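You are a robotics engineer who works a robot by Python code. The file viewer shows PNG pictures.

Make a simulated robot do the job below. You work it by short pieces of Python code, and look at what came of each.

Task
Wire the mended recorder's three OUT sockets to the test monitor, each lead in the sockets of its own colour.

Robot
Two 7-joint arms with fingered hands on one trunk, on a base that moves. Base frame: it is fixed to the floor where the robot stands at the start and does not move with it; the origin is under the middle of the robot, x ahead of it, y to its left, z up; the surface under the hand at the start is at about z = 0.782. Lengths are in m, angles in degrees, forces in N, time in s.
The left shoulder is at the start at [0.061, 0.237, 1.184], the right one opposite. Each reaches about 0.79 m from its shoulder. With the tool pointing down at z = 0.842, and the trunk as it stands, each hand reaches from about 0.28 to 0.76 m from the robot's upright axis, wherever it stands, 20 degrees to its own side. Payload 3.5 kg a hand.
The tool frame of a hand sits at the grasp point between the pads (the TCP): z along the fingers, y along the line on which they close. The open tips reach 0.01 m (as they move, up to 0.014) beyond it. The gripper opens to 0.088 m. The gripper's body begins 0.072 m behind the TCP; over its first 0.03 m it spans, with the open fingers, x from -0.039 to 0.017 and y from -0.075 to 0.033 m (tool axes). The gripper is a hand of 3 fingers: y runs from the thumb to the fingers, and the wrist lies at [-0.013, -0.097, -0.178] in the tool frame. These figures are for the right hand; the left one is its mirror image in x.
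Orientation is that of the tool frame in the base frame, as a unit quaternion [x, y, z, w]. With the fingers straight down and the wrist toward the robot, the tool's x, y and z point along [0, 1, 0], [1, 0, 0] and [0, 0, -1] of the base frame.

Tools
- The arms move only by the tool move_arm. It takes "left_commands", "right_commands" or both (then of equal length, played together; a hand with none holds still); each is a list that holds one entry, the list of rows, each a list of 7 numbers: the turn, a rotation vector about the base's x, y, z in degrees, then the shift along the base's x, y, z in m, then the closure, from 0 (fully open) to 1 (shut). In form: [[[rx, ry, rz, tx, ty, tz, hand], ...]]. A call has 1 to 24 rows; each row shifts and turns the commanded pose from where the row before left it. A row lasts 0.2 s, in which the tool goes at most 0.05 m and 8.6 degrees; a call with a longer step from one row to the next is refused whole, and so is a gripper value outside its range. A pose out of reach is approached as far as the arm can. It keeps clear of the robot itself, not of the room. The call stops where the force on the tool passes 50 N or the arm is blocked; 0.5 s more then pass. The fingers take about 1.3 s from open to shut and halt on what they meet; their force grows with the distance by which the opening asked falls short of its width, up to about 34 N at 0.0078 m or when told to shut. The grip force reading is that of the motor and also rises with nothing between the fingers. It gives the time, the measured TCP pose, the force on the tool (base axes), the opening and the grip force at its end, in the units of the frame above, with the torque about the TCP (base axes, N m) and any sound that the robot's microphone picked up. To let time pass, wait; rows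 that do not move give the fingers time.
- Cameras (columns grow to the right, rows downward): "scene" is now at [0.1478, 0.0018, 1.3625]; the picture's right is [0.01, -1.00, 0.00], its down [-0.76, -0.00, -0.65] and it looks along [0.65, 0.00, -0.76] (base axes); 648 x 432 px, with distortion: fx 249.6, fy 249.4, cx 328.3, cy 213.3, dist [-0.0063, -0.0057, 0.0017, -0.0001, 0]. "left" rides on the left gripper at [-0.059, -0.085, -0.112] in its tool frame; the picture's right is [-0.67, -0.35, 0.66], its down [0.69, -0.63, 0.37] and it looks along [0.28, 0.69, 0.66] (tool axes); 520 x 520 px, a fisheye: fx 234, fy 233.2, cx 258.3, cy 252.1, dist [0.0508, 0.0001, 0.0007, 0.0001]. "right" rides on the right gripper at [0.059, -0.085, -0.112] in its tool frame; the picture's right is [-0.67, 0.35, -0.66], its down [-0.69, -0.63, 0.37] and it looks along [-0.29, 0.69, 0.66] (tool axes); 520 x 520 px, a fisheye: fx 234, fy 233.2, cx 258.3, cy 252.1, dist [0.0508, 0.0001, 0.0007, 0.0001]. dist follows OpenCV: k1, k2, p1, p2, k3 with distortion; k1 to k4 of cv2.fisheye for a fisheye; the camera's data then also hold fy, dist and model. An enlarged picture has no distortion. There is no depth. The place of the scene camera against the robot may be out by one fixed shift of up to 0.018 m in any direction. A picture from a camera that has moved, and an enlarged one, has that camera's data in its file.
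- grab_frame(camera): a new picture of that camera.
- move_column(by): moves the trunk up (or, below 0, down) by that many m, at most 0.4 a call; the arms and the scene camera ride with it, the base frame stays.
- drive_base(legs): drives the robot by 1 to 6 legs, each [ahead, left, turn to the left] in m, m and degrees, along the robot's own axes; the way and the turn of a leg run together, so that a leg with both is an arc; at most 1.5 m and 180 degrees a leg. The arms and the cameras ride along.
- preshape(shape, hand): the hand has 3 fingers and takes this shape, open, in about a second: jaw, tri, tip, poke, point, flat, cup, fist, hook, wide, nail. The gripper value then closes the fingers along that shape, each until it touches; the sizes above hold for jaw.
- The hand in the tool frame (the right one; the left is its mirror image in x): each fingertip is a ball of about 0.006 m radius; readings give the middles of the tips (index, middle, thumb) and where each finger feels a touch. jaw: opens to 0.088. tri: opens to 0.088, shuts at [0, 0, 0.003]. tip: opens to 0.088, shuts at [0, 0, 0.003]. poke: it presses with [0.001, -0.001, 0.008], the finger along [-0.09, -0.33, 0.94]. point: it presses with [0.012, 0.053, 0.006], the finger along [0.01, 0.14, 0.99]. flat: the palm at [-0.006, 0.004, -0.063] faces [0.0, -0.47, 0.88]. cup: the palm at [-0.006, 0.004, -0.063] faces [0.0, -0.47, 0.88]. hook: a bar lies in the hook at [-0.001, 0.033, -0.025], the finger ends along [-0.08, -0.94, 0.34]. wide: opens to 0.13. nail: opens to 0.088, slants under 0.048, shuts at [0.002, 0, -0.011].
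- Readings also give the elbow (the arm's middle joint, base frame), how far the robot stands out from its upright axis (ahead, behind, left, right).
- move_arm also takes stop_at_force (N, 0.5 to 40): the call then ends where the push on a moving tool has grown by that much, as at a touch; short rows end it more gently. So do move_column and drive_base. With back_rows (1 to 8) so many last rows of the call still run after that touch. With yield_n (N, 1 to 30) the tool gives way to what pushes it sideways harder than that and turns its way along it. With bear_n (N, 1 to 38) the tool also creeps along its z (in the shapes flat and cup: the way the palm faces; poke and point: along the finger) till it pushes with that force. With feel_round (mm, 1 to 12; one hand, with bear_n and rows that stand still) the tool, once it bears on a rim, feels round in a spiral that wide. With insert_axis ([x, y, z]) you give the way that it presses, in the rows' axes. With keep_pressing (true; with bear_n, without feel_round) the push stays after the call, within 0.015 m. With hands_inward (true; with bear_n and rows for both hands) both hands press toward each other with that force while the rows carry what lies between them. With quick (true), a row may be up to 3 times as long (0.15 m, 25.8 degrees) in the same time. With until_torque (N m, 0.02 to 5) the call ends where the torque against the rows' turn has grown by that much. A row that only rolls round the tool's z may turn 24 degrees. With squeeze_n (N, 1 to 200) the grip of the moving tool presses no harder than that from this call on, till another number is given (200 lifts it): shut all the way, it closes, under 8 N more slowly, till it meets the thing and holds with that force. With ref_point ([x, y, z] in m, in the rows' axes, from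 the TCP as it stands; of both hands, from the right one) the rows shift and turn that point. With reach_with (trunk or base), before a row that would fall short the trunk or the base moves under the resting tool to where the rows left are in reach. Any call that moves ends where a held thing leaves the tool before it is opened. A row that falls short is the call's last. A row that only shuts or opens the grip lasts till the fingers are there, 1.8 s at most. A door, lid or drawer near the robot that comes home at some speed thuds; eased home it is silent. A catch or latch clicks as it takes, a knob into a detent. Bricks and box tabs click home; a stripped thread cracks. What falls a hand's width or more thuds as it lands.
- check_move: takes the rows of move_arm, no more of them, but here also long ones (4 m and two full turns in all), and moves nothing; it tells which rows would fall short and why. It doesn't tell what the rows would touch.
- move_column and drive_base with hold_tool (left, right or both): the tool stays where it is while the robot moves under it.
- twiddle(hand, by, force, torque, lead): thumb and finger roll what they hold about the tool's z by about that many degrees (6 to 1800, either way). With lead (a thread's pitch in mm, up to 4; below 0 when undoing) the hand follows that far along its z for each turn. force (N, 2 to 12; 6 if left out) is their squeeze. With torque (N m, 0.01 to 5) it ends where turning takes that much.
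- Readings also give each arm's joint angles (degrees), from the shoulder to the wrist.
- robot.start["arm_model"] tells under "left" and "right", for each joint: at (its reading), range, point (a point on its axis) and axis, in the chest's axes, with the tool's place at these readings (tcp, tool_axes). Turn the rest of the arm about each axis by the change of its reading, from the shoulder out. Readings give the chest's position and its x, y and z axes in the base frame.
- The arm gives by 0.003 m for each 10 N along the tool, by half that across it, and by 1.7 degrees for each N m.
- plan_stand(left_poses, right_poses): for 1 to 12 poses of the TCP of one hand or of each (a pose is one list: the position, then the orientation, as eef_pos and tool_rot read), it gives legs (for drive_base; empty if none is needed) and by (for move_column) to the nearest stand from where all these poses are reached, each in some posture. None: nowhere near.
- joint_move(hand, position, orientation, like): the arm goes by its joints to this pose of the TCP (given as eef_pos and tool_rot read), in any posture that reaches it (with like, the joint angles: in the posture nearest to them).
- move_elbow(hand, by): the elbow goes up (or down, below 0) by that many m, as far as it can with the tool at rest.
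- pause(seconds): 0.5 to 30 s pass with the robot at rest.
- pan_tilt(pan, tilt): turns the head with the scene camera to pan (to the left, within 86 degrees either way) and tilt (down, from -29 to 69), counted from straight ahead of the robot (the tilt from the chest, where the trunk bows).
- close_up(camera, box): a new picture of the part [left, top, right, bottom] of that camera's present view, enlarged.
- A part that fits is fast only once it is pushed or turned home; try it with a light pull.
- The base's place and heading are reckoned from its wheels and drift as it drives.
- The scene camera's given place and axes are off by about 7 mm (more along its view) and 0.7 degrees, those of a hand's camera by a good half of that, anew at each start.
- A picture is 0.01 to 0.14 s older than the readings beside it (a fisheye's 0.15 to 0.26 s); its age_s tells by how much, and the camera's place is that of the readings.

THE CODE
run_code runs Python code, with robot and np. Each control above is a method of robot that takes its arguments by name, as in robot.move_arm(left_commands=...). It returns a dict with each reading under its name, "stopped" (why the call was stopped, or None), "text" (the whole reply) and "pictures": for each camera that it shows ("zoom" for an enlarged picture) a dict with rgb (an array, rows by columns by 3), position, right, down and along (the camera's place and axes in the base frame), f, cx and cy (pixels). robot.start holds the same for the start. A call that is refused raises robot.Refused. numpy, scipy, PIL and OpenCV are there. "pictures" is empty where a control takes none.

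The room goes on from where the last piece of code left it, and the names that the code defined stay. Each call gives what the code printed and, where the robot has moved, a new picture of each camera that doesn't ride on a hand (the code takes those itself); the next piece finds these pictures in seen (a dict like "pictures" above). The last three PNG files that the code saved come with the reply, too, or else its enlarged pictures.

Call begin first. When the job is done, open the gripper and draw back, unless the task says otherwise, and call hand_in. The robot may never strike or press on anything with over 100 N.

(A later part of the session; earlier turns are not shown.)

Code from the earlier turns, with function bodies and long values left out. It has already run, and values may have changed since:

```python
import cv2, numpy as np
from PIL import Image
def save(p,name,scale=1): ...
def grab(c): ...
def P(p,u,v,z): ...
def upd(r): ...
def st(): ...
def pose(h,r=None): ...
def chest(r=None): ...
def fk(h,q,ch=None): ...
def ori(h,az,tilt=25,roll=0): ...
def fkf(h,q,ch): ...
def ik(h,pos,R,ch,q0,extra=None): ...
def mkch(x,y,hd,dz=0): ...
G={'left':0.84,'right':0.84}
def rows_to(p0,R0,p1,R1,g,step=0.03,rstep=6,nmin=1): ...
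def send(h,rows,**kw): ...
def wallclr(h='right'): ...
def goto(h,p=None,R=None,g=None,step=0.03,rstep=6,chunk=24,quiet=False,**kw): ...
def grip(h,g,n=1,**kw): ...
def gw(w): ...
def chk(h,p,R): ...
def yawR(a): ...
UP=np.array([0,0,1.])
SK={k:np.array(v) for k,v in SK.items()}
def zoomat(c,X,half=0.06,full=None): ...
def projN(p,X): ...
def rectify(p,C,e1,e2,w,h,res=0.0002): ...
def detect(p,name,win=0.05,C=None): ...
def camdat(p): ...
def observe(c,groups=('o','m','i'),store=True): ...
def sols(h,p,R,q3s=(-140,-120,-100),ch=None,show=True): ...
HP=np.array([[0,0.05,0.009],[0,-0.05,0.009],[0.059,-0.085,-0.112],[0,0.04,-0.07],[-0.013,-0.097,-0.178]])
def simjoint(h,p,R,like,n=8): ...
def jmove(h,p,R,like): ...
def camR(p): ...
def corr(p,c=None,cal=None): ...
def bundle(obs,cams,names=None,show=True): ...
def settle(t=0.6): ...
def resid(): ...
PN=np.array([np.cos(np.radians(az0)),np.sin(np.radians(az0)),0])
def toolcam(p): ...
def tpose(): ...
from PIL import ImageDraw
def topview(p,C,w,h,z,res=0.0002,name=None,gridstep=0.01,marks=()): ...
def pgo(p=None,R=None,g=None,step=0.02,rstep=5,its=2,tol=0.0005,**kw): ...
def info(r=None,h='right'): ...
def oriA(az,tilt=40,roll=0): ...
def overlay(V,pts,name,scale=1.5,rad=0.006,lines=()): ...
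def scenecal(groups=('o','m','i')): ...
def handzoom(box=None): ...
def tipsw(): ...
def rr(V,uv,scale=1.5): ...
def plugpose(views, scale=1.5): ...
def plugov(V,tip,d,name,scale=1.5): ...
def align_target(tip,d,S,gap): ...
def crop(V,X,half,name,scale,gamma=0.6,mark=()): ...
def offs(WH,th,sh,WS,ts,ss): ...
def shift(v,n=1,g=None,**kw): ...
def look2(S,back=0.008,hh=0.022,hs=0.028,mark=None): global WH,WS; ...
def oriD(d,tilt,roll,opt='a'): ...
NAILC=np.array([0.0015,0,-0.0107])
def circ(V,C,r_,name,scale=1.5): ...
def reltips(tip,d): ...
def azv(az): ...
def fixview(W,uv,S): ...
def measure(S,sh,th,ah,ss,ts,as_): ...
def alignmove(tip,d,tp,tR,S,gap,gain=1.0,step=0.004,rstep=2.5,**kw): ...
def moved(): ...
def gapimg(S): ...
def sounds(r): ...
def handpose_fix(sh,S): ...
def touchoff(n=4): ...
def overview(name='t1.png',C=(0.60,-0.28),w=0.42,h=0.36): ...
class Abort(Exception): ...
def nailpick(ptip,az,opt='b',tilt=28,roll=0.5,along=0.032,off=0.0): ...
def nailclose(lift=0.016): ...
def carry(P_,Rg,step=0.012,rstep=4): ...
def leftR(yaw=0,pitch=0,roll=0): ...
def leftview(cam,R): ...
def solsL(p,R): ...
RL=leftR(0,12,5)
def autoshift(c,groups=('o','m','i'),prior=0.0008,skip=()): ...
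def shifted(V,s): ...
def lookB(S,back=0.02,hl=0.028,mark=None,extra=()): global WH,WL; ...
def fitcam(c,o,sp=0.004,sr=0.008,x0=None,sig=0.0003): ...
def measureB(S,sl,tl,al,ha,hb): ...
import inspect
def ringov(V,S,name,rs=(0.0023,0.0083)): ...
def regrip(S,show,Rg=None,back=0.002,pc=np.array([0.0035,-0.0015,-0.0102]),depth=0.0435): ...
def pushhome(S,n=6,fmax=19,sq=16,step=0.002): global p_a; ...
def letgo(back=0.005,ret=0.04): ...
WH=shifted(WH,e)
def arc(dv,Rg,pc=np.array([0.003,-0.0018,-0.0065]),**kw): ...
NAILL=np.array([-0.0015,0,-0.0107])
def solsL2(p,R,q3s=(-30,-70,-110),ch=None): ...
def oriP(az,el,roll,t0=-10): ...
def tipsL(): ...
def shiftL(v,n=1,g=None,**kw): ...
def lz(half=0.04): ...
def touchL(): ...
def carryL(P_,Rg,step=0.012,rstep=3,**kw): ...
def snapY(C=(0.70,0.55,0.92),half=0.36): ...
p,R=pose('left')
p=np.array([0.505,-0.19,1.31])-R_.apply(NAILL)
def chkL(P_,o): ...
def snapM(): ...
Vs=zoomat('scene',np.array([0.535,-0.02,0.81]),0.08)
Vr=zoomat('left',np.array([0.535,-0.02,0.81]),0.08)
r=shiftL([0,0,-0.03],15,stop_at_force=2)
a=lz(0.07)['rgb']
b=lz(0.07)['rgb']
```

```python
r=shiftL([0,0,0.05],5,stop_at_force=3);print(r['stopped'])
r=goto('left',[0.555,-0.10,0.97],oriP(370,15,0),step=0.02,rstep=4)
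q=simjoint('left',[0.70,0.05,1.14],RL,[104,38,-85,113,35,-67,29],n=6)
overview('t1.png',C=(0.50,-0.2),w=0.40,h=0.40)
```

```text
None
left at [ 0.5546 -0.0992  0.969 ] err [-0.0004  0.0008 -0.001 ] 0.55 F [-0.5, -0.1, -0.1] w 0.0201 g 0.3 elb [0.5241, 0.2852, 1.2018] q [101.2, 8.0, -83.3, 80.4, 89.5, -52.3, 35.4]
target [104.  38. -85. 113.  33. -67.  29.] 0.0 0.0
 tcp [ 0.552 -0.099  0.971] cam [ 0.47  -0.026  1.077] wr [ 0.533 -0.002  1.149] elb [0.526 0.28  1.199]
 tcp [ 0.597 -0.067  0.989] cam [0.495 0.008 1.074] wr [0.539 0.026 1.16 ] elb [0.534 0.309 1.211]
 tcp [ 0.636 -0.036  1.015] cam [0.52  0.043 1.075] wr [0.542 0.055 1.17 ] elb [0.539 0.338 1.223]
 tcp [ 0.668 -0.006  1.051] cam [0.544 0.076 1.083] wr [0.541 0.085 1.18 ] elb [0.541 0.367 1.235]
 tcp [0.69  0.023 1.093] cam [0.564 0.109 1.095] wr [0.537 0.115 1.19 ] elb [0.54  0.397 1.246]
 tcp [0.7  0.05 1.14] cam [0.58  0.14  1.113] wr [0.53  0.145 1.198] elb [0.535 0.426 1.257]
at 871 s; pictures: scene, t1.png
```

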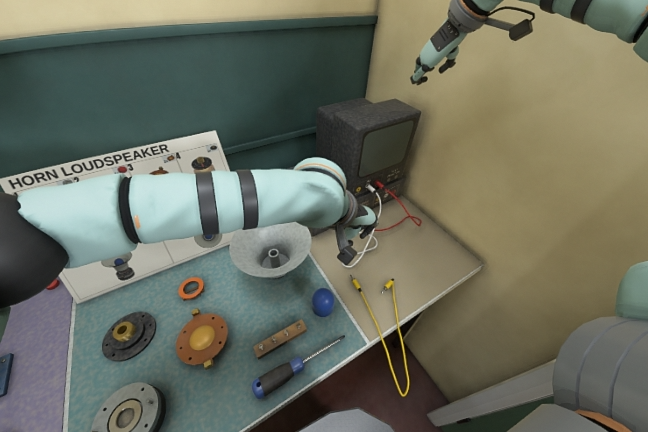

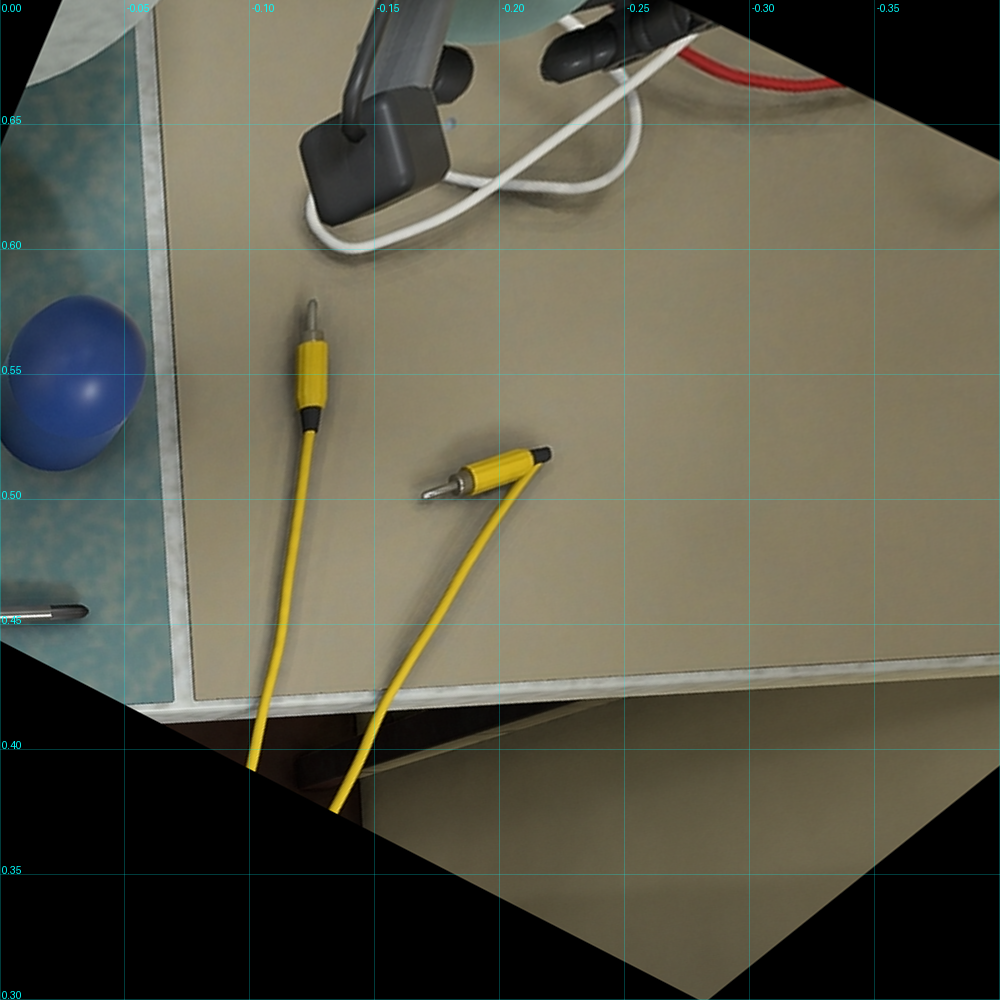

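```python
r=jmove('left',[0.70,0.05,1.14],RL,q)
r=upd(robot.pan_tilt(pan=-30,tilt=40))
pL2=leftview(np.array([0.675,0.0,1.0]),RL)
q=simjoint('left',pL2,RL,[96,4,-92,59,10,-41,28],n=4)
r=jmove('left',pL2,RL,q);settle()
f=grab('left');save(f['rgb'],'t1.png')
S=SK['oy'];crop(zoomat('left',S-PN*0.02,0.06),S-PN*0.02,0.05,'t2.png',1,gamma=0.8,mark=[S]);
```

```text
t 872.4 stopped None
left [0.7005, 0.0503, 1.1394] [0.777, -0.036, 0.628, -0.027] F [0.9, 0.4, 0.0] M [0.02, -0.01, -0.03] w 0.0201 g 0.0 elb [0.5302, 0.4299, 1.2627] q [105.0, 38.4, -85.6, 113.0, 34.2, -67.2, 29.7]
tcp [ 0.795 -0.09   1.027] wrist [0.625 0.006 1.085] [('mr', [255.0, 111.0]), ('my', [276.0, 109.0]), ('oy', [399.0, 65.0])]
target [ 98.   2. -92.  53.  15. -39.  26.] 0.0 0.0
 tcp [0.697 0.05  1.143] cam [0.577 0.14  1.116] wr [0.527 0.145 1.201] elb [0.533 0.426 1.263]
 tcp [ 0.745 -0.004  1.105] cam [0.623 0.084 1.079] wr [0.576 0.091 1.165] elb [0.541 0.368 1.231]
 tcp [ 0.778 -0.051  1.064] cam [0.656 0.037 1.038] wr [0.608 0.044 1.124] elb [0.535 0.311 1.198]
 tcp [ 0.795 -0.09   1.027] cam [ 0.674 -0.     1.   ] wr [0.625 0.006 1.084] elb [0.514 0.258 1.165]
t 875.2 stopped None
left [0.7936, -0.0896, 1.0267] [0.779, -0.033, 0.626, -0.027] F [0.9, 0.3, -0.5] M [-0.03, 0.0, 0.03] w 0.0201 g 0.1 elb [0.5175, 0.2662, 1.1614] q [96.5, 2.5, -89.3, 55.3, 15.8, -40.3, 23.1]
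at 876 s; pictures: scene, t1.png, t2.png
```

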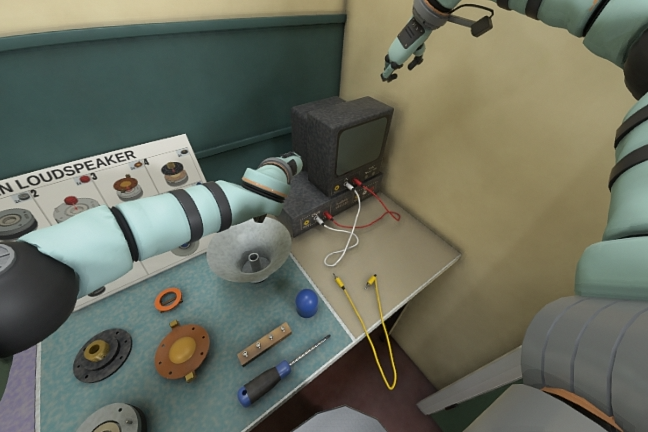

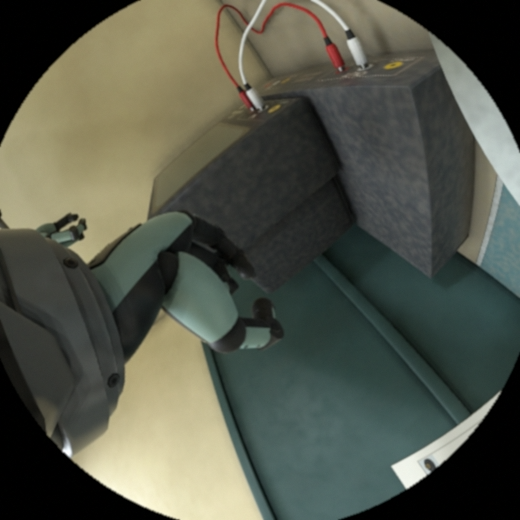

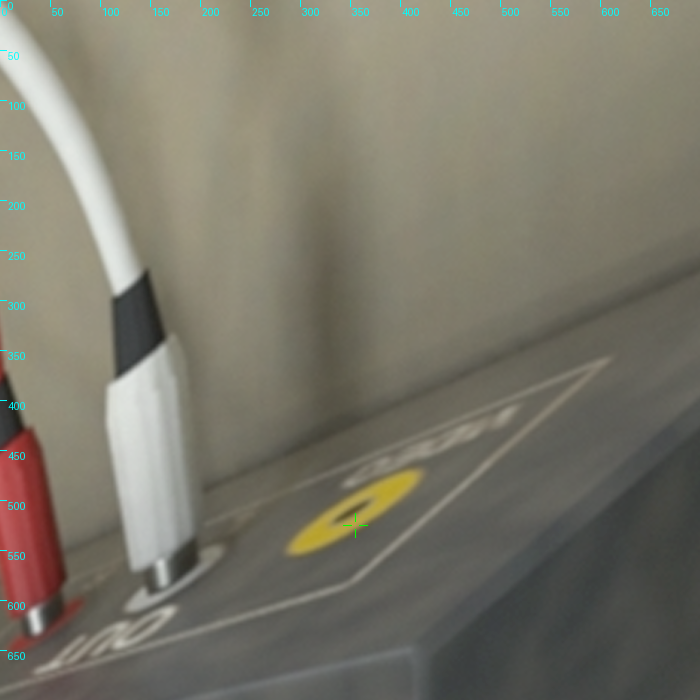

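```python
print(st()['right_joint angles'])
for nm,P_,R_ in [('hover',[0.57,-0.15,0.90],ori('right',0,28,10)),('y1',[0.55,-0.125,0.788],ori('right',0,28,0.5)),('mid',[0.6,-0.13,0.85],ori('right',3,28,20)),('oy',SK['oy']-PN*0.04,ori('right',5.5,26,32))]:
    print(nm);sols('right',np.array(P_)-R_.apply(NAILC),R_,q3s=(-135,-115))
```

```text
[122.8, 86.8, -107.5, 71.9, 136.0, -80.3, -64.0]
hover
     [ 106   86 -135  122  -81    9  109] elb [ 0.35  -0.346  1.275]
     [ 106   86 -135  122  104   -9  -67] elb [ 0.35  -0.347  1.275]
     [  90   90 -115  122  -91   18  112] elb [ 0.33  -0.362  1.247]
     [  90   90 -115  122   98  -18  -59] elb [ 0.33  -0.362  1.247]
y1
     [  86   71 -135  110   81   19  -60] elb [ 0.408 -0.325  1.2  ]
     [  86   71 -135  110  -90  -19  130] elb [ 0.408 -0.325  1.2  ]
     [  71   77 -115  111   63    7  -42] elb [ 0.371 -0.35   1.173]
     [  62   79 -102  111  162   -3 -139] elb [ 0.352 -0.359  1.157]
     [  71   77 -115  111 -113   -7  141] elb [ 0.371 -0.35   1.173]
mid
     [ 102   69 -135  115   46  -12   -5] elb [ 0.423 -0.302  1.258]
     [ 106   66 -141  115 -158   10 -170] elb [ 0.432 -0.289  1.269]
     [ 102   69 -135  115 -140   13  168] elb [ 0.423 -0.302  1.258]
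     [  88   76 -115  115 -123   24  139] elb [ 0.395 -0.332  1.221]
     [  88   76 -115  115   68  -24  -29] elb [ 0.396 -0.332  1.221]
oy
     [ 101   51 -135   88  -86   17  117] elb [ 0.484 -0.23   1.234]
     [ 101   51 -135   88  103  -17  -55] elb [ 0.484 -0.23   1.234]
     [  89   58 -115   89 -103   32  114] elb [ 0.463 -0.269  1.198]
     [  89   58 -115   89   93  -32  -50] elb [ 0.463 -0.269  1.197]
at 876 s; pictures: none, as the robot has not moved
```

```python
r=goto('right',[0.68,-0.28,1.06],ori('right',-10,30,30),step=0.02,rstep=4,chunk=3)
r=goto('right',[0.62,-0.18,0.93],ori('right',0,28,20),step=0.02,rstep=4,chunk=3)
Rg=ori('right',0,28,6)
r=goto('right',np.array([0.555,-0.128,0.86])-Rg.apply(NAILC),Rg,step=0.015,rstep=3,chunk=3)
Rg=ori('right',0,28,0.5)
r=goto('right',np.array([0.55,-0.126,0.825])-Rg.apply(NAILC),Rg,step=0.008,rstep=2,stop_at_force=4)
settle()
V=zoomat('right',np.array([0.55,-0.125,0.788]),0.07)
topview(V,(0.55,-0.125),0.12,0.12,0.788,0.00017,'t1.png',0.01,marks=tipsw())
print(tipsw().round(4))
```

```text
right at [ 0.6796 -0.2794  1.0624] err [-0.0004  0.0006  0.0024] 0.42 F [-0.8, -0.1, 0.7] w 0.0241 g 0.1 elb [0.3249, -0.3438, 1.3018] q [112.9, 91.1, -110.3, 99.0, 121.6, -61.0, -57.3]
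right at [ 0.6206 -0.1777  0.9297] err [ 0.0006  0.0023 -0.0003] 0.43 F [0.9, 0.2, 0.1] w 0.0241 g 0.0 elb [0.3411, -0.3462, 1.2692] q [101.4, 88.3, -116.6, 116.7, 103.8, -32.8, -55.7]
right at [ 0.562  -0.1319  0.8533] err [ 0.0007 -0.003   0.002 ] 0.18 F [-0.2, 0.2, -0.1] w 0.0241 g 0.0 elb [0.3427, -0.3554, 1.2238] q [82.9, 86.7, -115.0, 122.1, 80.7, -7.9, -49.5]
right at [ 0.5556 -0.1258  0.8134] err [-0.0007  0.0003 -0.0029] 0.28 F [0.2, 0.0, 0.1] w 0.0241 g 0.0 elb [0.3234, -0.3673, 1.1661] q [56.1, 84.0, -90.6, 116.0, 114.2, -9.6, -87.9]
[[ 0.5495 -0.1078  0.8221]
 [ 0.5435 -0.1298  0.8531]
 [ 0.5491 -0.1439  0.8224]]
at 890 s; pictures: scene, t1.png
```

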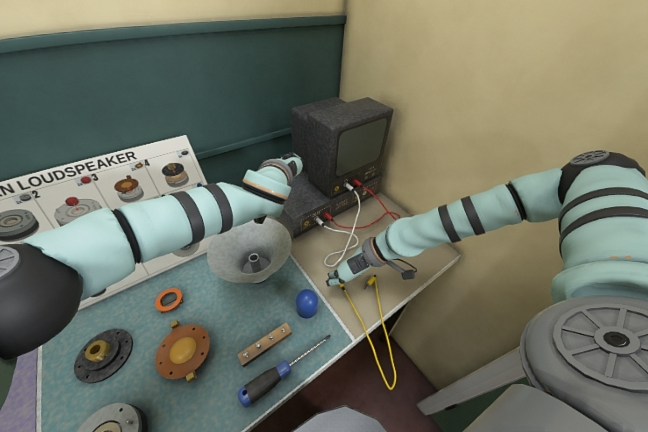

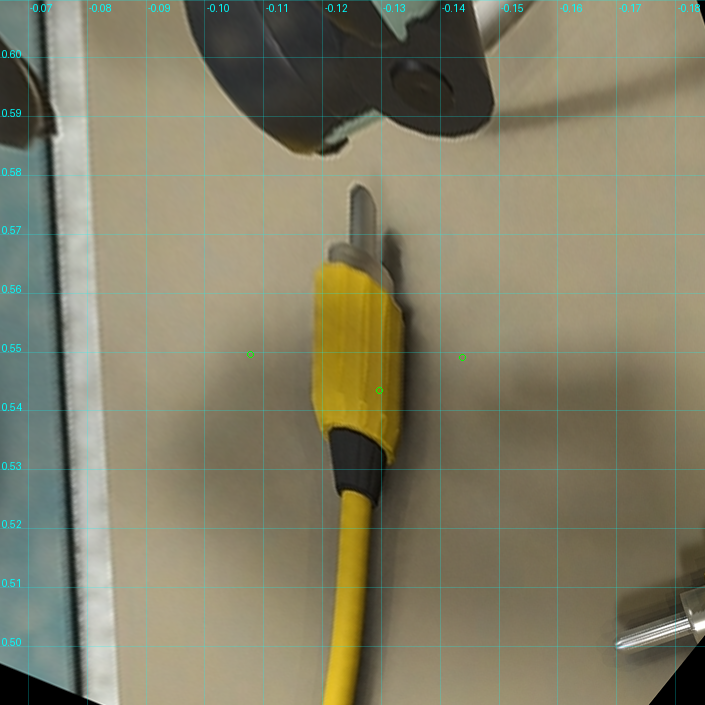

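```python
gp=nailpick((0.5783,-0.1267),-0.5,along=0.031)
print(st()['right_elbow'],st()['right_joint angles'])
if max(tipsw()[0][2],tipsw()[2][2])<0.7918:
    nailclose();print(st()['right_width'],st()['right_grip_force'])
else: save(handzoom()['rgb'],'t1.png')
```

```text
at [ 0.5524 -0.126   0.8003] err mm [-1.3  0.6  1. ] 0.2 F [0.05, 0.16, -0.31] w 0.0241 g 0.1 elb [0.3237, -0.3664, 1.159] q [55.9, 82.5, -92.8, 115.0, 111.0, -6.5, -86.9]
at [ 0.5548 -0.1266  0.7878] err mm [ 1.2 -0.1 -0.5] 0.23 F [0.16, 0.11, -0.07] w 0.0241 g 0.1 elb [0.3259, -0.3655, 1.1508] q [52.1, 80.9, -89.5, 112.9, 112.3, -7.2, -89.4]
stopped in row 10 (right hand): the force on the tool changed by as much as was asked; the commanded pose now lies on the row's line, as far along as the tool got
[[0.5479, -0.109, 0.7895], [0.5403, -0.1309, 0.8198], [0.5454, -0.1466, 0.7897]] [[0.0036, 0.0144, -0.0037], None, None] [-0.35, -0.4, 1.75]
[0.3219, -0.3631, 1.1408] [50.3, 80.0, -88.3, 112.0, 112.4, -7.2, -90.4]
[[0.5467, -0.1188, 0.7882], [0.5379, -0.1297, 0.8248], [0.5458, -0.1386, 0.7904]] 0.0073 [0.47, 1.62, 2.62]
None
touch-centre (tool) mm [[0.6, -4.2, -0.1], [-0.2, 5.1, 1.7]] axial [-1.1  1.5] perp up [-0.2 -1.4] [[0.0023, 0.008, -0.0099], [-0.0072, -0.0032, -0.0462], [0.0019, -0.0118, -0.012]] F [ 0.1 -0.1 -0.2]
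0.0064 3.8
at 901 s; pictures: scene, t1.png
```

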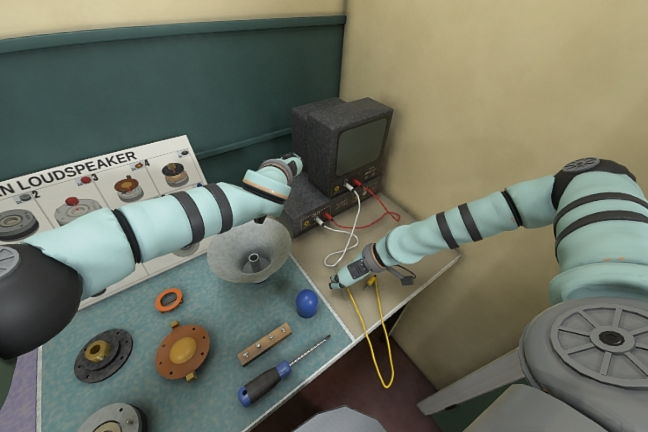

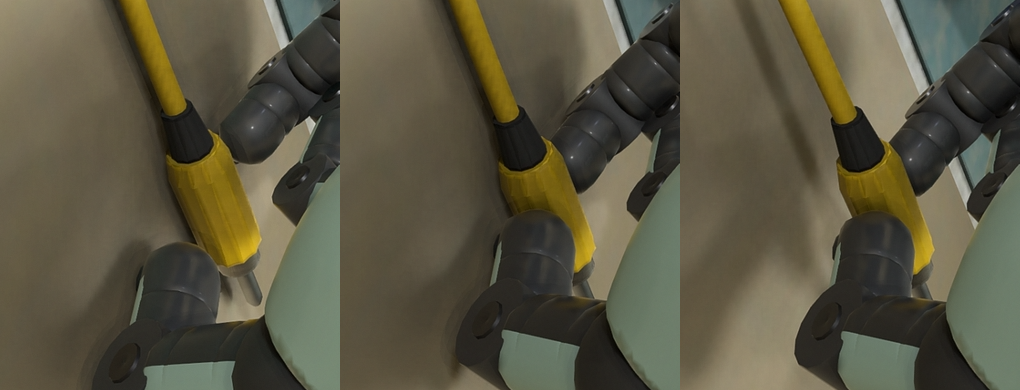

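```python
carry([0.56,-0.135,0.835],ori('right',2,28,14),step=0.008,rstep=3)
carry([0.585,-0.145,0.848],ori('right',5,27,27),step=0.008,rstep=3);settle();touchoff(1)
HC=np.array([0.69,0.03,0.888])
Vs=zoomat('scene',HC+[-0.02,-0.05,0],0.2);Vr=zoomat('right',HC,0.16)
def circ(V,C,r_,name):
    q=corr(V);I=Image.fromarray(V['rgb']).resize((V['rgb'].shape[1]*2,V['rgb'].shape[0]*2),Image.BICUBIC);dr=ImageDraw.Draw(I);an=np.linspace(0,2*np.pi,73)
    uv=(projN(q,C+r_*np.c_[np.cos(an),np.sin(an),0*an])+0.5)*2;dr.line([tuple(x) for x in uv],fill=(255,0,0));I.save(name)
circ(Vs,HC,0.095,'t1.png');circ(Vr,HC,0.095,'t2.png')
```

```text
w 0.0062 g 3.2 F [-0.4, 0.4, 0.8] elb [0.4203, -0.2959, 1.2661] q [103.0, 68.4, -146.3, 118.1, 134.4, 12.8, -106.6]
w 0.0065 g 3.8 F [-0.1, 0.3, -0.1] elb [0.4286, -0.2854, 1.2783] q [106.5, 65.7, -147.6, 117.8, 162.2, 12.2, -133.2]
touch-centre (tool) mm [[0.7, -3.1, 0.1], [-0.1, 4.7, 1.2]] axial [-0.7  0.8] perp up [-0.4 -1. ] [[0.0023, 0.0076, -0.0106], [-0.0067, -0.0033, -0.0475], [0.0019, -0.0118, -0.012]] F [-0.3 -0.3  0.2]
at 905 s; pictures: scene, t1.png, t2.png
```

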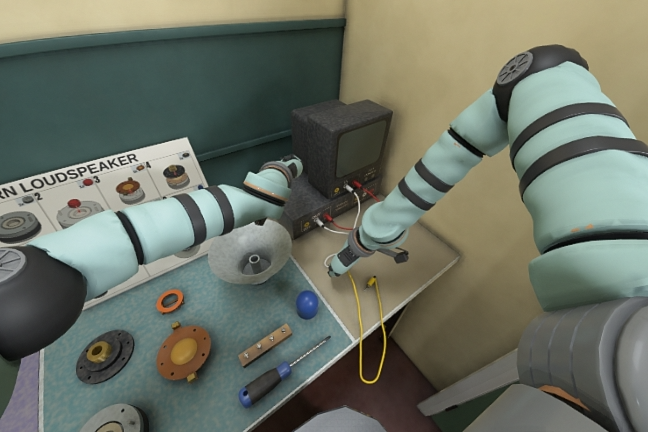

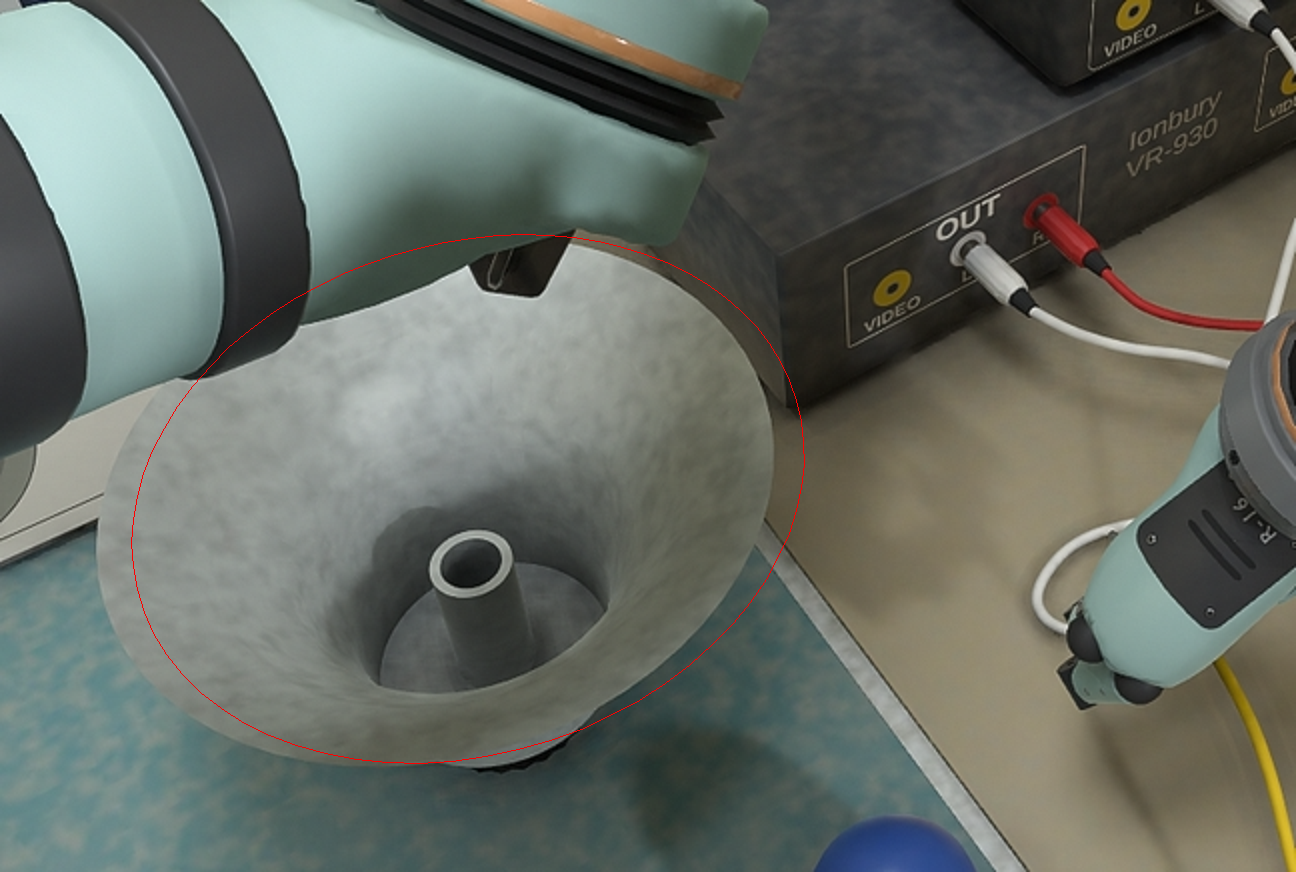

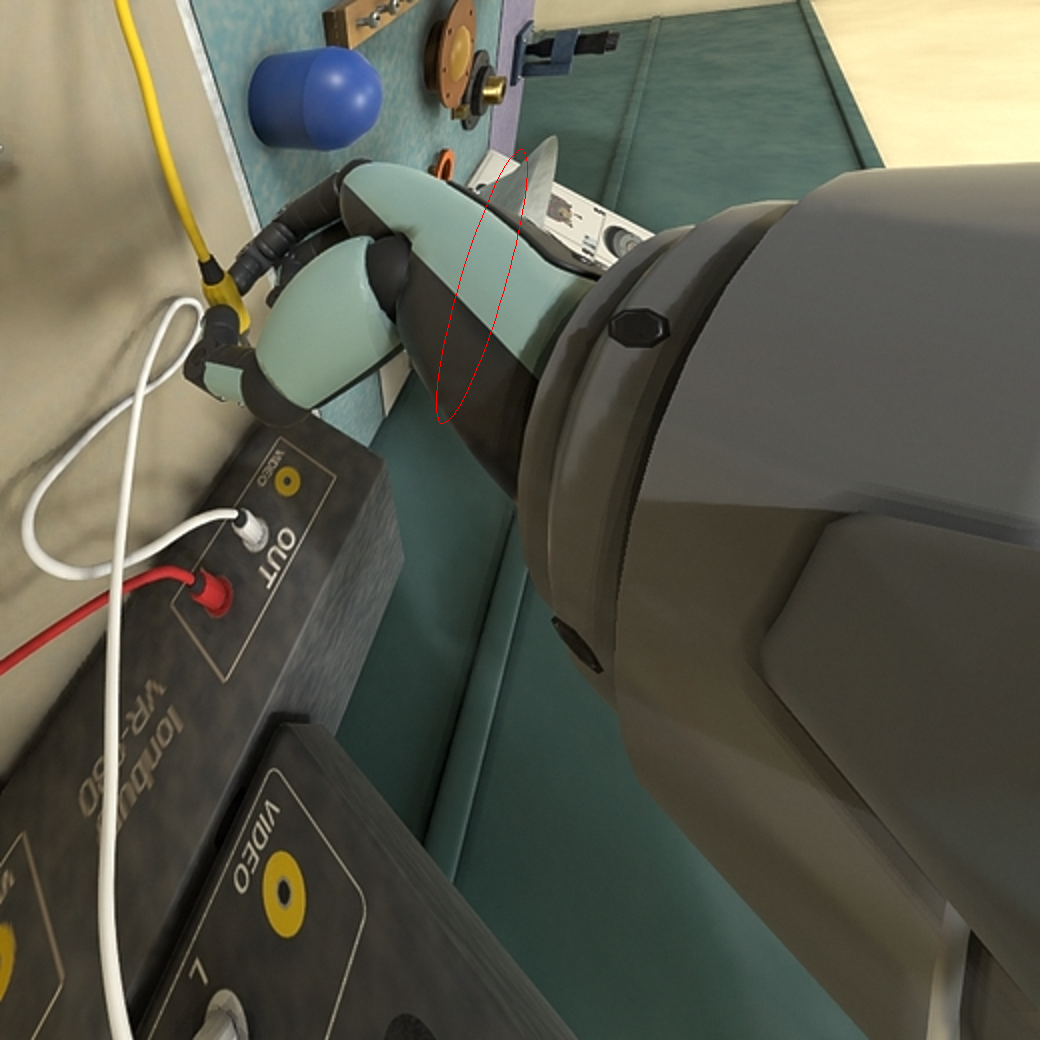

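```python
for P_,o,like in [([0.585,-0.145,0.86],(5,27,27),[95,72,-125,116,65,-20,-25]),([0.585,-0.145,0.86],(5,27,27),[102,68,-138,116,40,-16,0]),([0.585,-0.145,0.86],(12,27,22),[102,68,-138,116,100,-8,-60])]:
    R_=ori('right',*o);simjoint('right',np.array(P_)-R_.apply(NAILC),R_,like,n=6)
```

```text
target [  96.   75. -125.  119.   62.  -27.  -21.] 0.0 0.0
 tcp [ 0.577 -0.142  0.833] cam [ 0.476 -0.204  0.93 ] wr [ 0.508 -0.182  1.02 ] elb [ 0.431 -0.286  1.276]
 tcp [ 0.566 -0.112  0.838] cam [ 0.475 -0.191  0.932] wr [ 0.511 -0.176  1.022] elb [ 0.426 -0.294  1.27 ]
 tcp [ 0.554 -0.101  0.84 ] cam [ 0.474 -0.187  0.937] wr [ 0.514 -0.172  1.026] elb [ 0.42  -0.301  1.264]
 tcp [ 0.551 -0.107  0.84 ] cam [ 0.475 -0.189  0.944] wr [ 0.517 -0.169  1.03 ] elb [ 0.414 -0.308  1.259]
 tcp [ 0.563 -0.126  0.842] cam [ 0.481 -0.195  0.95 ] wr [ 0.52  -0.167  1.036] elb [ 0.407 -0.315  1.254]
 tcp [ 0.592 -0.148  0.852] cam [ 0.492 -0.2    0.956] wr [ 0.524 -0.166  1.043] elb [ 0.4   -0.322  1.25 ]
target [ 108.   67. -142.  118.   43.  -18.   -1.] 0.0 0.0
 tcp [ 0.577 -0.142  0.833] cam [ 0.476 -0.204  0.93 ] wr [ 0.508 -0.182  1.02 ] elb [ 0.431 -0.286  1.276]
 tcp [ 0.569 -0.12   0.839] cam [ 0.476 -0.195  0.934] wr [ 0.511 -0.179  1.024] elb [ 0.43  -0.287  1.278]
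 tcp [ 0.558 -0.114  0.84 ] cam [ 0.475 -0.194  0.94 ] wr [ 0.514 -0.176  1.029] elb [ 0.429 -0.287  1.279]
 tcp [ 0.555 -0.122  0.84 ] cam [ 0.476 -0.196  0.947] wr [ 0.517 -0.172  1.033] elb [ 0.428 -0.288  1.28 ]
 tcp [ 0.566 -0.137  0.843] cam [ 0.481 -0.2    0.953] wr [ 0.521 -0.169  1.038] elb [ 0.427 -0.289  1.282]
 tcp [ 0.592 -0.148  0.852] cam [ 0.492 -0.2    0.956] wr [ 0.524 -0.166  1.043] elb [ 0.426 -0.289  1.283]
target [ 101.   74. -133.  115.   81.  -14.  -51.] 0.0 0.0
 tcp [ 0.577 -0.142  0.833] cam [ 0.476 -0.204  0.93 ] wr [ 0.508 -0.182  1.02 ] elb [ 0.431 -0.286  1.276]
 tcp [ 0.577 -0.125  0.839] cam [ 0.481 -0.199  0.931] wr [ 0.512 -0.182  1.023] elb [ 0.426 -0.293  1.273]
 tcp [ 0.575 -0.117  0.843] cam [ 0.485 -0.199  0.935] wr [ 0.517 -0.183  1.027] elb [ 0.42  -0.299  1.27 ]
 tcp [ 0.575 -0.119  0.846] cam [ 0.489 -0.203  0.94 ] wr [ 0.521 -0.184  1.031] elb [ 0.414 -0.306  1.268]
 tcp [ 0.58  -0.13   0.848] cam [ 0.494 -0.21   0.945] wr [ 0.526 -0.186  1.035] elb [ 0.408 -0.312  1.265]
 tcp [ 0.592 -0.147  0.852] cam [ 0.501 -0.219  0.951] wr [ 0.53  -0.189  1.041] elb [ 0.401 -0.317  1.263]
at 905 s; pictures: none, as the robot has not moved
```

```python
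carry([0.575,-0.175,0.875],ori('right',8,27,22),step=0.008,rstep=3);settle()
R_=ori('right',10,27,22);q=simjoint('right',np.array([0.58,-0.175,0.885])-R_.apply(NAILC),R_,[105,74,-135,115,90,-10,-55],n=6)
```

```text
w 0.0065 g 3.6 F [0.3, 0.2, -0.7] elb [0.4206, -0.29, 1.2779] q [106.6, 67.4, -147.3, 117.5, 161.4, 10.3, -133.0]
target [ 105.   81. -135.  117.   99.  -17.  -69.] 0.0 0.0
 tcp [ 0.577 -0.147  0.837] cam [ 0.477 -0.21   0.932] wr [ 0.508 -0.189  1.023] elb [ 0.425 -0.292  1.277]
 tcp [ 0.578 -0.136  0.847] cam [ 0.481 -0.21   0.938] wr [ 0.512 -0.193  1.03 ] elb [ 0.415 -0.302  1.277]
 tcp [ 0.577 -0.135  0.855] cam [ 0.484 -0.214  0.946] wr [ 0.515 -0.198  1.038] elb [ 0.404 -0.311  1.278]
 tcp [ 0.577 -0.141  0.863] cam [ 0.487 -0.222  0.955] wr [ 0.518 -0.203  1.047] elb [ 0.393 -0.319  1.278]
 tcp [ 0.58  -0.156  0.869] cam [ 0.49  -0.233  0.965] wr [ 0.521 -0.21   1.056] elb [ 0.381 -0.327  1.278]
 tcp [ 0.587 -0.177  0.877] cam [ 0.494 -0.246  0.976] wr [ 0.523 -0.217  1.066] elb [ 0.37  -0.334  1.278]
at 906 s; pictures: scene
```

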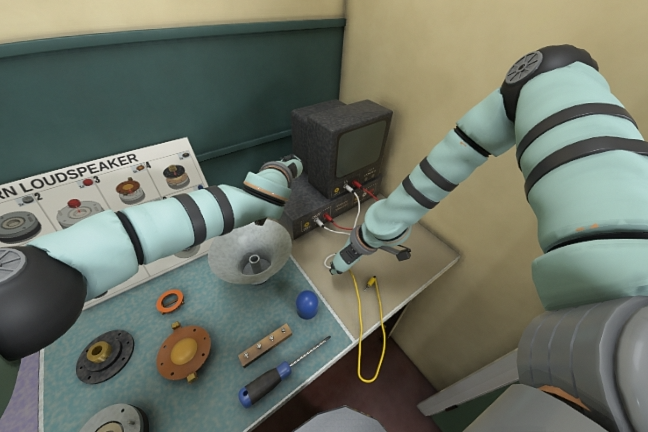

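```python
r=jmove('right',np.array([0.58,-0.175,0.885])-R_.apply(NAILC),R_,q);settle();touchoff(1);a0=handzoom()
S=SK['oy']
carry([0.63,-0.152,0.865],ori('right',6,26,29),step=0.008,rstep=3)
p,R=tpose();print(p+R.apply(NAILC))
carry(S-PN*0.065+UP*0.008,ori('right',5.5,26,30),step=0.006,rstep=3);settle();touchoff(1)
lookB(S,back=0.028,hl=0.04)
Vs=zoomat('scene',S+[-0.03,0.03,0.04],0.18);save(Vs['rgb'],'t3.png')
```

```text
Traceback (most recent call last):
  File "code199", line 1, in <module>
    r=jmove('right',np.array([0.58,-0.175,0.885])-R_.apply(NAILC),R_,q);settle();touchoff(1);a0=handzoom()
  File "code19", line 12, in jmove
    r=upd(robot.joint_move(hand=h,position=[float(v) for v in p],orientation=[float(v) for v in R.as_quat()],like=[float(v) for v in like]));brief(r,(h,));return r
          ~~~~~~~~~~~~~~~~^^^^^^^^^^^^^^^^^^^^^^^^^^^^^^^^^^^^^^^^^^^^^^^^^^^^^^^^^^^^^^^^^^^^^^^^^^^^^^^^^^^^^^^^^^^^^^^^^^^^^^^^^^^^^^^^^
Refused: it found no way there; nothing moved
at 906 s; pictures: scene
```

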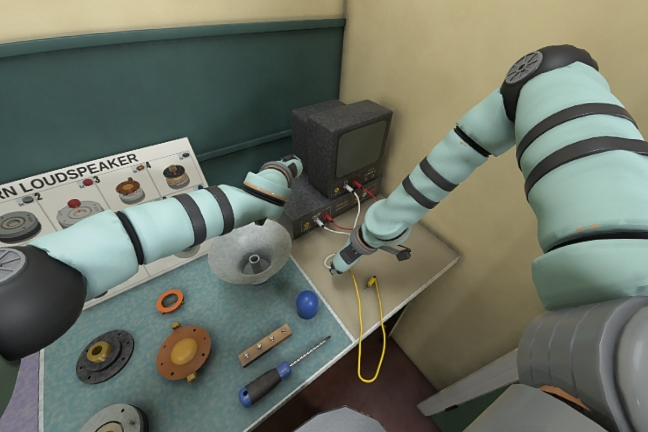

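```python
p,R=tpose();P0=p+R.apply(NAILC);print(P0,st()['right_joint angles'])
def chkR(P_,o):
    R_=ori('right',*o);p0,R0=pose('right');rows=rows_to(p0,R0,np.array(P_)-R_.apply(NAILC),R_,G['right'],0.01,3)
    if len(rows)>24: rows=rows_to(p0,R0,np.array(P_)-R_.apply(NAILC),R_,G['right'],1,1000,24)
    t=robot.check_move(right_commands=[rows])['text'].split('\n')[0];print(np.round(P_,3),o,len(rows),t[:200])
    q=np.array(st()['right_joint angles'],float)
    for q3 in (-140,-128):
        qq,ep,er,pts=ik('right',np.array(P_)-R_.apply(NAILC),R_,chest(),q,extra=lambda q,pts:[(q[2]-q3)*0.01]);print('    ',qq.round().astype(int),round(ep,4),round(er,1))
for P_,o in [(P0,(4,28,12)),(P0+[0,-0.02,0],(4,32,12)),(P0+[0,-0.02,0],(0,34,15)),(P0+[0,-0.02,0],(4,36,20))]:
    chkR(P_,o)
```

```text
[ 0.572  -0.1452  0.8431] [106.6, 67.3, -147.3, 117.5, 161.4, 10.4, -133.0]
[ 0.572 -0.145  0.843] (4, 28, 12) 3 every row is in reach
     [ 100   74 -140  114   94    4  -66] 0.0 0.0
     [  96   76 -135  115  162    0 -134] 0.0 0.0
[ 0.572 -0.165  0.843] (4, 32, 12) 3 every row is in reach
     [  90   81 -128  114  162   -1 -141] 0.0 0.1
     [  90   82 -128  114  157   -1 -136] 0.0 0.0
[ 0.572 -0.165  0.843] (0, 34, 15) 3 every row is in reach
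     [  98   77 -140  117  140   11 -120] 0.0 0.0
     [  93   80 -133  117  162    9 -144] 0.0 0.0
[ 0.572 -0.165  0.843] (4, 36, 20) 3 every row is in reach
     [  98   76 -140  118  155   13 -143] 0.0 0.0
     [  97   77 -138  118  162   13 -150] 0.0 0.0
at 906 s; pictures: scene
```

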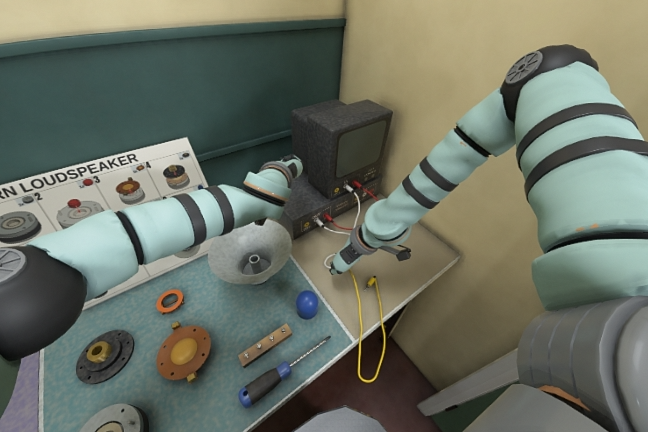

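```python
carry(P0+[0,-0.008,0],ori('right',4,28,10),step=0.008,rstep=2);settle();touchoff(1)
R_=ori('right',6,27,18);pt=np.array([0.58,-0.16,0.865])-R_.apply(NAILC)
q=simjoint('right',pt,R_,[98,76,-128,115,85,-14,-55],n=6)
```

```text
w 0.0066 g 2.7 F [1.0, -0.8, -0.3] elb [0.3788, -0.336, 1.2424] q [93.2, 78.6, -131.1, 113.6, 158.7, -3.3, -130.8]
touch-centre (tool) mm [[-0.7, -3.6, -0.4], [-0.1, 4.2, 1.5]] axial [0.3 0.9] perp up [ 0.7 -1.3] [[0.0023, 0.0076, -0.0106], [-0.0067, -0.0033, -0.0475], [0.0019, -0.0118, -0.012]] F [ 0.3 -0.2 -0.2]
target [  97.   80. -129.  116.   90.  -13.  -58.] 0.0 0.0
 tcp [ 0.578 -0.153  0.836] cam [ 0.479 -0.231  0.921] wr [ 0.511 -0.224  1.014] elb [ 0.38  -0.337  1.244]
 tcp [ 0.577 -0.15   0.841] cam [ 0.48  -0.23   0.927] wr [ 0.513 -0.221  1.02 ] elb [ 0.38  -0.337  1.246]
 tcp [ 0.576 -0.149  0.845] cam [ 0.482 -0.229  0.933] wr [ 0.516 -0.219  1.025] elb [ 0.379 -0.336  1.249]
 tcp [ 0.577 -0.151  0.848] cam [ 0.484 -0.229  0.94 ] wr [ 0.518 -0.216  1.031] elb [ 0.379 -0.336  1.252]
 tcp [ 0.58  -0.156  0.852] cam [ 0.486 -0.23   0.946] wr [ 0.52  -0.213  1.037] elb [ 0.378 -0.336  1.255]
 tcp [ 0.586 -0.162  0.857] cam [ 0.49  -0.231  0.952] wr [ 0.522 -0.211  1.043] elb [ 0.378 -0.335  1.258]
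at 909 s; pictures: scene
```

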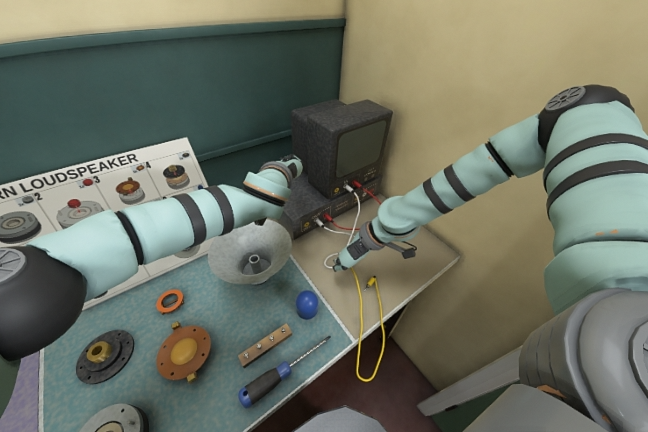

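```python
r=jmove('right',pt,R_,q);settle();touchoff(1)
S=SK['oy']
carry([0.63,-0.152,0.862],ori('right',6,26,28),step=0.008,rstep=3)
p,R=tpose();print(p+R.apply(NAILC))
carry(S-PN*0.065+UP*0.008,ori('right',5.5,26,30),step=0.006,rstep=3);settle();touchoff(1)
lookB(S,back=0.028,hl=0.04)
Vs=zoomat('scene',S+[-0.03,0.03,0.04],0.18);save(Vs['rgb'],'t3.png')
```

```text
t 910.2 stopped None
right [0.5874, -0.1616, 0.8577] [-0.086, 0.958, -0.138, 0.238] F [0.3, 0.2, -0.9] M [0.02, -0.02, -0.01] w 0.006 g 3.6 elb [0.3712, -0.3343, 1.2568] q [97.1, 81.3, -127.8, 116.7, 90.6, -14.8, -58.2]
touch-centre (tool) mm [[0.0, -3.8, 0.8], [-0.4, 5.2, 0.3]] axial [0.4 0.5] perp up [-0.7 -0.1] [[0.0032, 0.0086, -0.0106], [-0.0069, -0.0032, -0.0465], [0.0021, -0.0115, -0.0115]] F [-0.1  0.3 -0.1]
w 0.0059 g 3.8 F [1.3, 0.1, 0.0] elb [0.411, -0.3084, 1.2427] q [95.0, 71.6, -120.8, 109.2, 82.2, -28.1, -40.5]
[ 0.6288 -0.1527  0.8609]
w 0.0062 g 3.7 F [-0.8, 0.3, -0.3] elb [0.4482, -0.2783, 1.2216] q [91.7, 61.4, -119.1, 95.6, 88.6, -27.4, -45.5]
touch-centre (tool) mm [[-0.9, -3.9, 0.8], [0.7, 4.3, 1.1]] axial [ 1.2 -0.1] perp up [-0.3 -1.3] [[0.0032, 0.0086, -0.0106], [-0.0069, -0.0032, -0.0465], [0.0027, -0.0106, -0.0109]] F [0.2 0.8 0.1]
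right ['iy']
  shift mm [ 0.7  1.5 -0.9] res [0.3]
at 918 s; pictures: scene, t1.png, t2.png, t3.png
```

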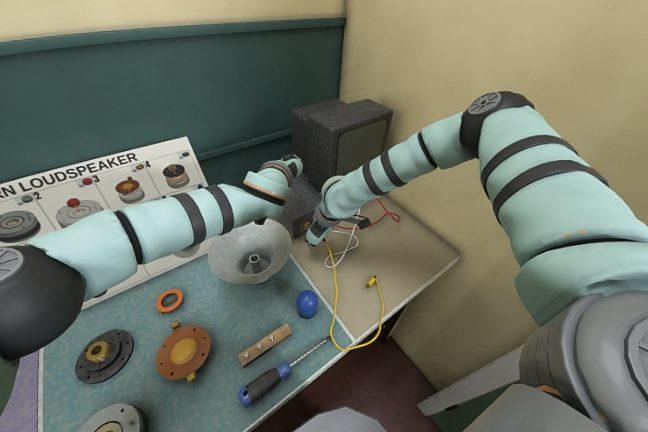

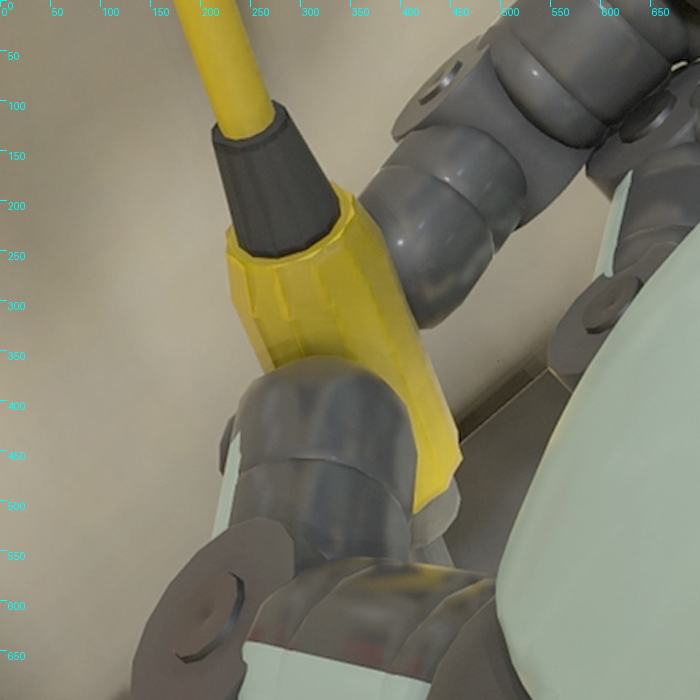

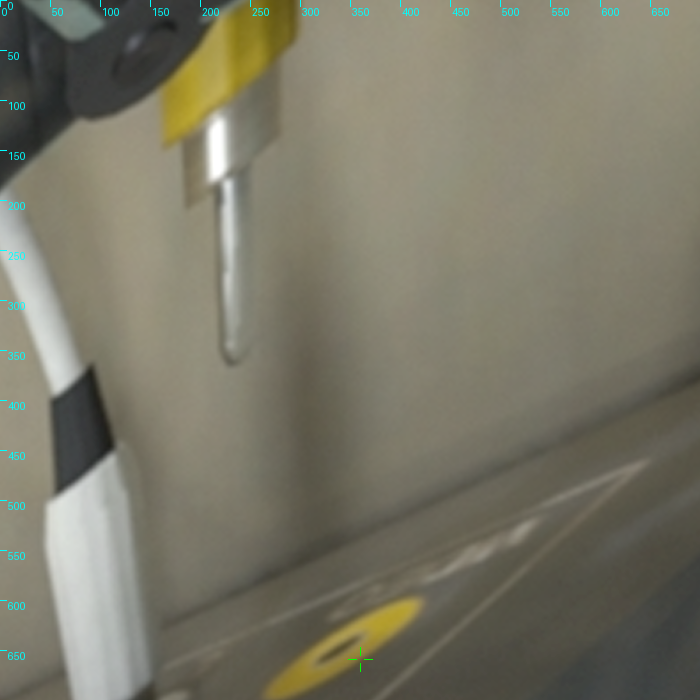

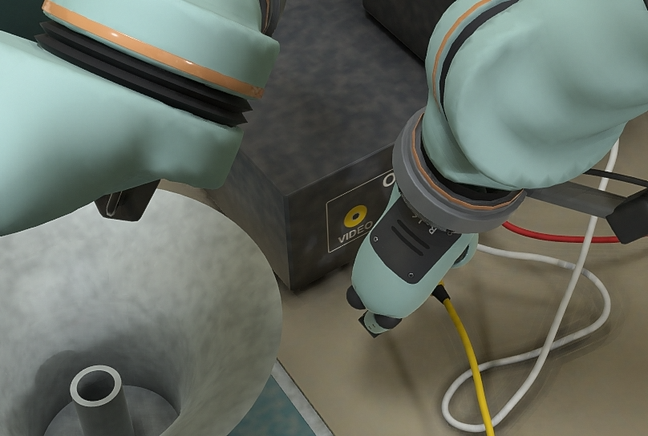

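```python
m=measureB(S,(344.5,649),(236,366),(232,172),(250,120),(433,560))
plugov(WH,m[0],m[1],'t1.png',1)
Vs=zoomat('scene',np.array([0.47,-0.09,0.80]),0.16);save(Vs['rgb'],'t2.png')
Vr=zoomat('right',np.array([0.47,-0.09,0.80]),0.14);save(Vr['rgb'],'t3.png')
```

```text
tip-socket mm: axial -31.8 right 4.9 up 7.5 az 2.0 el 2.0 plane angle 63
in tool: tip [-0.0256 -0.0045  0.0054] d [-0.8964 -0.0691  0.4379] mid [ 0.003  -0.0023 -0.0086]
at 918 s; pictures: t1.png, t2.png, t3.png
```

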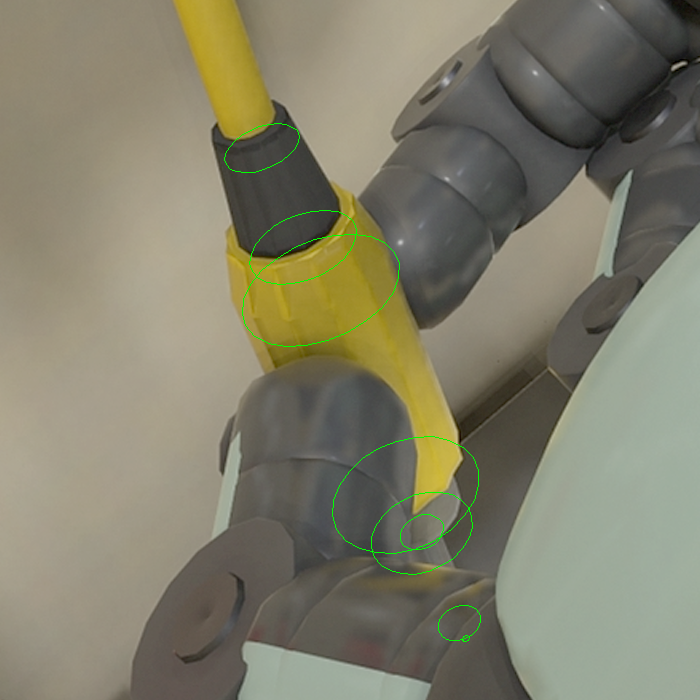

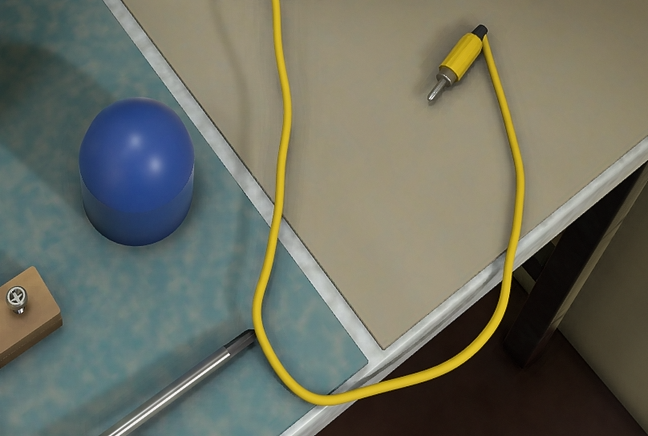

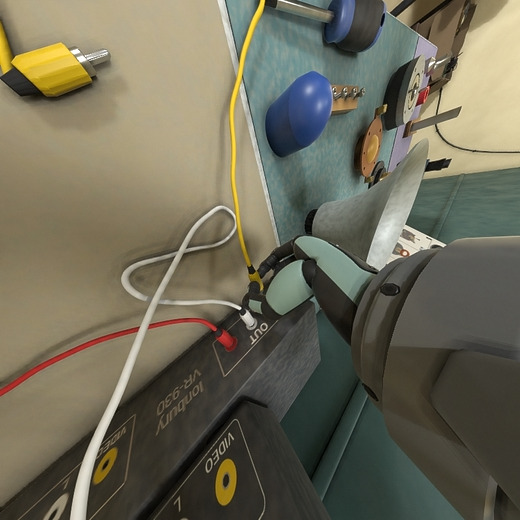

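```python
alignmove(*m,S,0.006,gain=0.7,stop_at_force=3)
lookB(S,back=0.012,hl=0.026)
s=np.array(WH['position'])-np.array(grab('right')['position']);print(s)
Z=crop(shifted(zoomat('right',SK['ow']-PN*0.02,0.035),s),SK['ow']-PN*0.02,0.03,None,1);plugov(Z,SK['ow']+PN*0.013,PN,'t3.png',1)
Z2=dict(Z);Z2['rgb']=np.array(Image.open('t3.png'));ringov(Z2,SK['ow'],'t3.png')
```

```text
None
[89.0, 57.5, -115.3, 87.4, 102.1, -30.3, -60.0] 0.0062 3.4 [-0.26, 0.06, -0.13]
right []
[0. 0. 0.]
at 920 s; pictures: scene, t1.png, t2.png, t3.png
```

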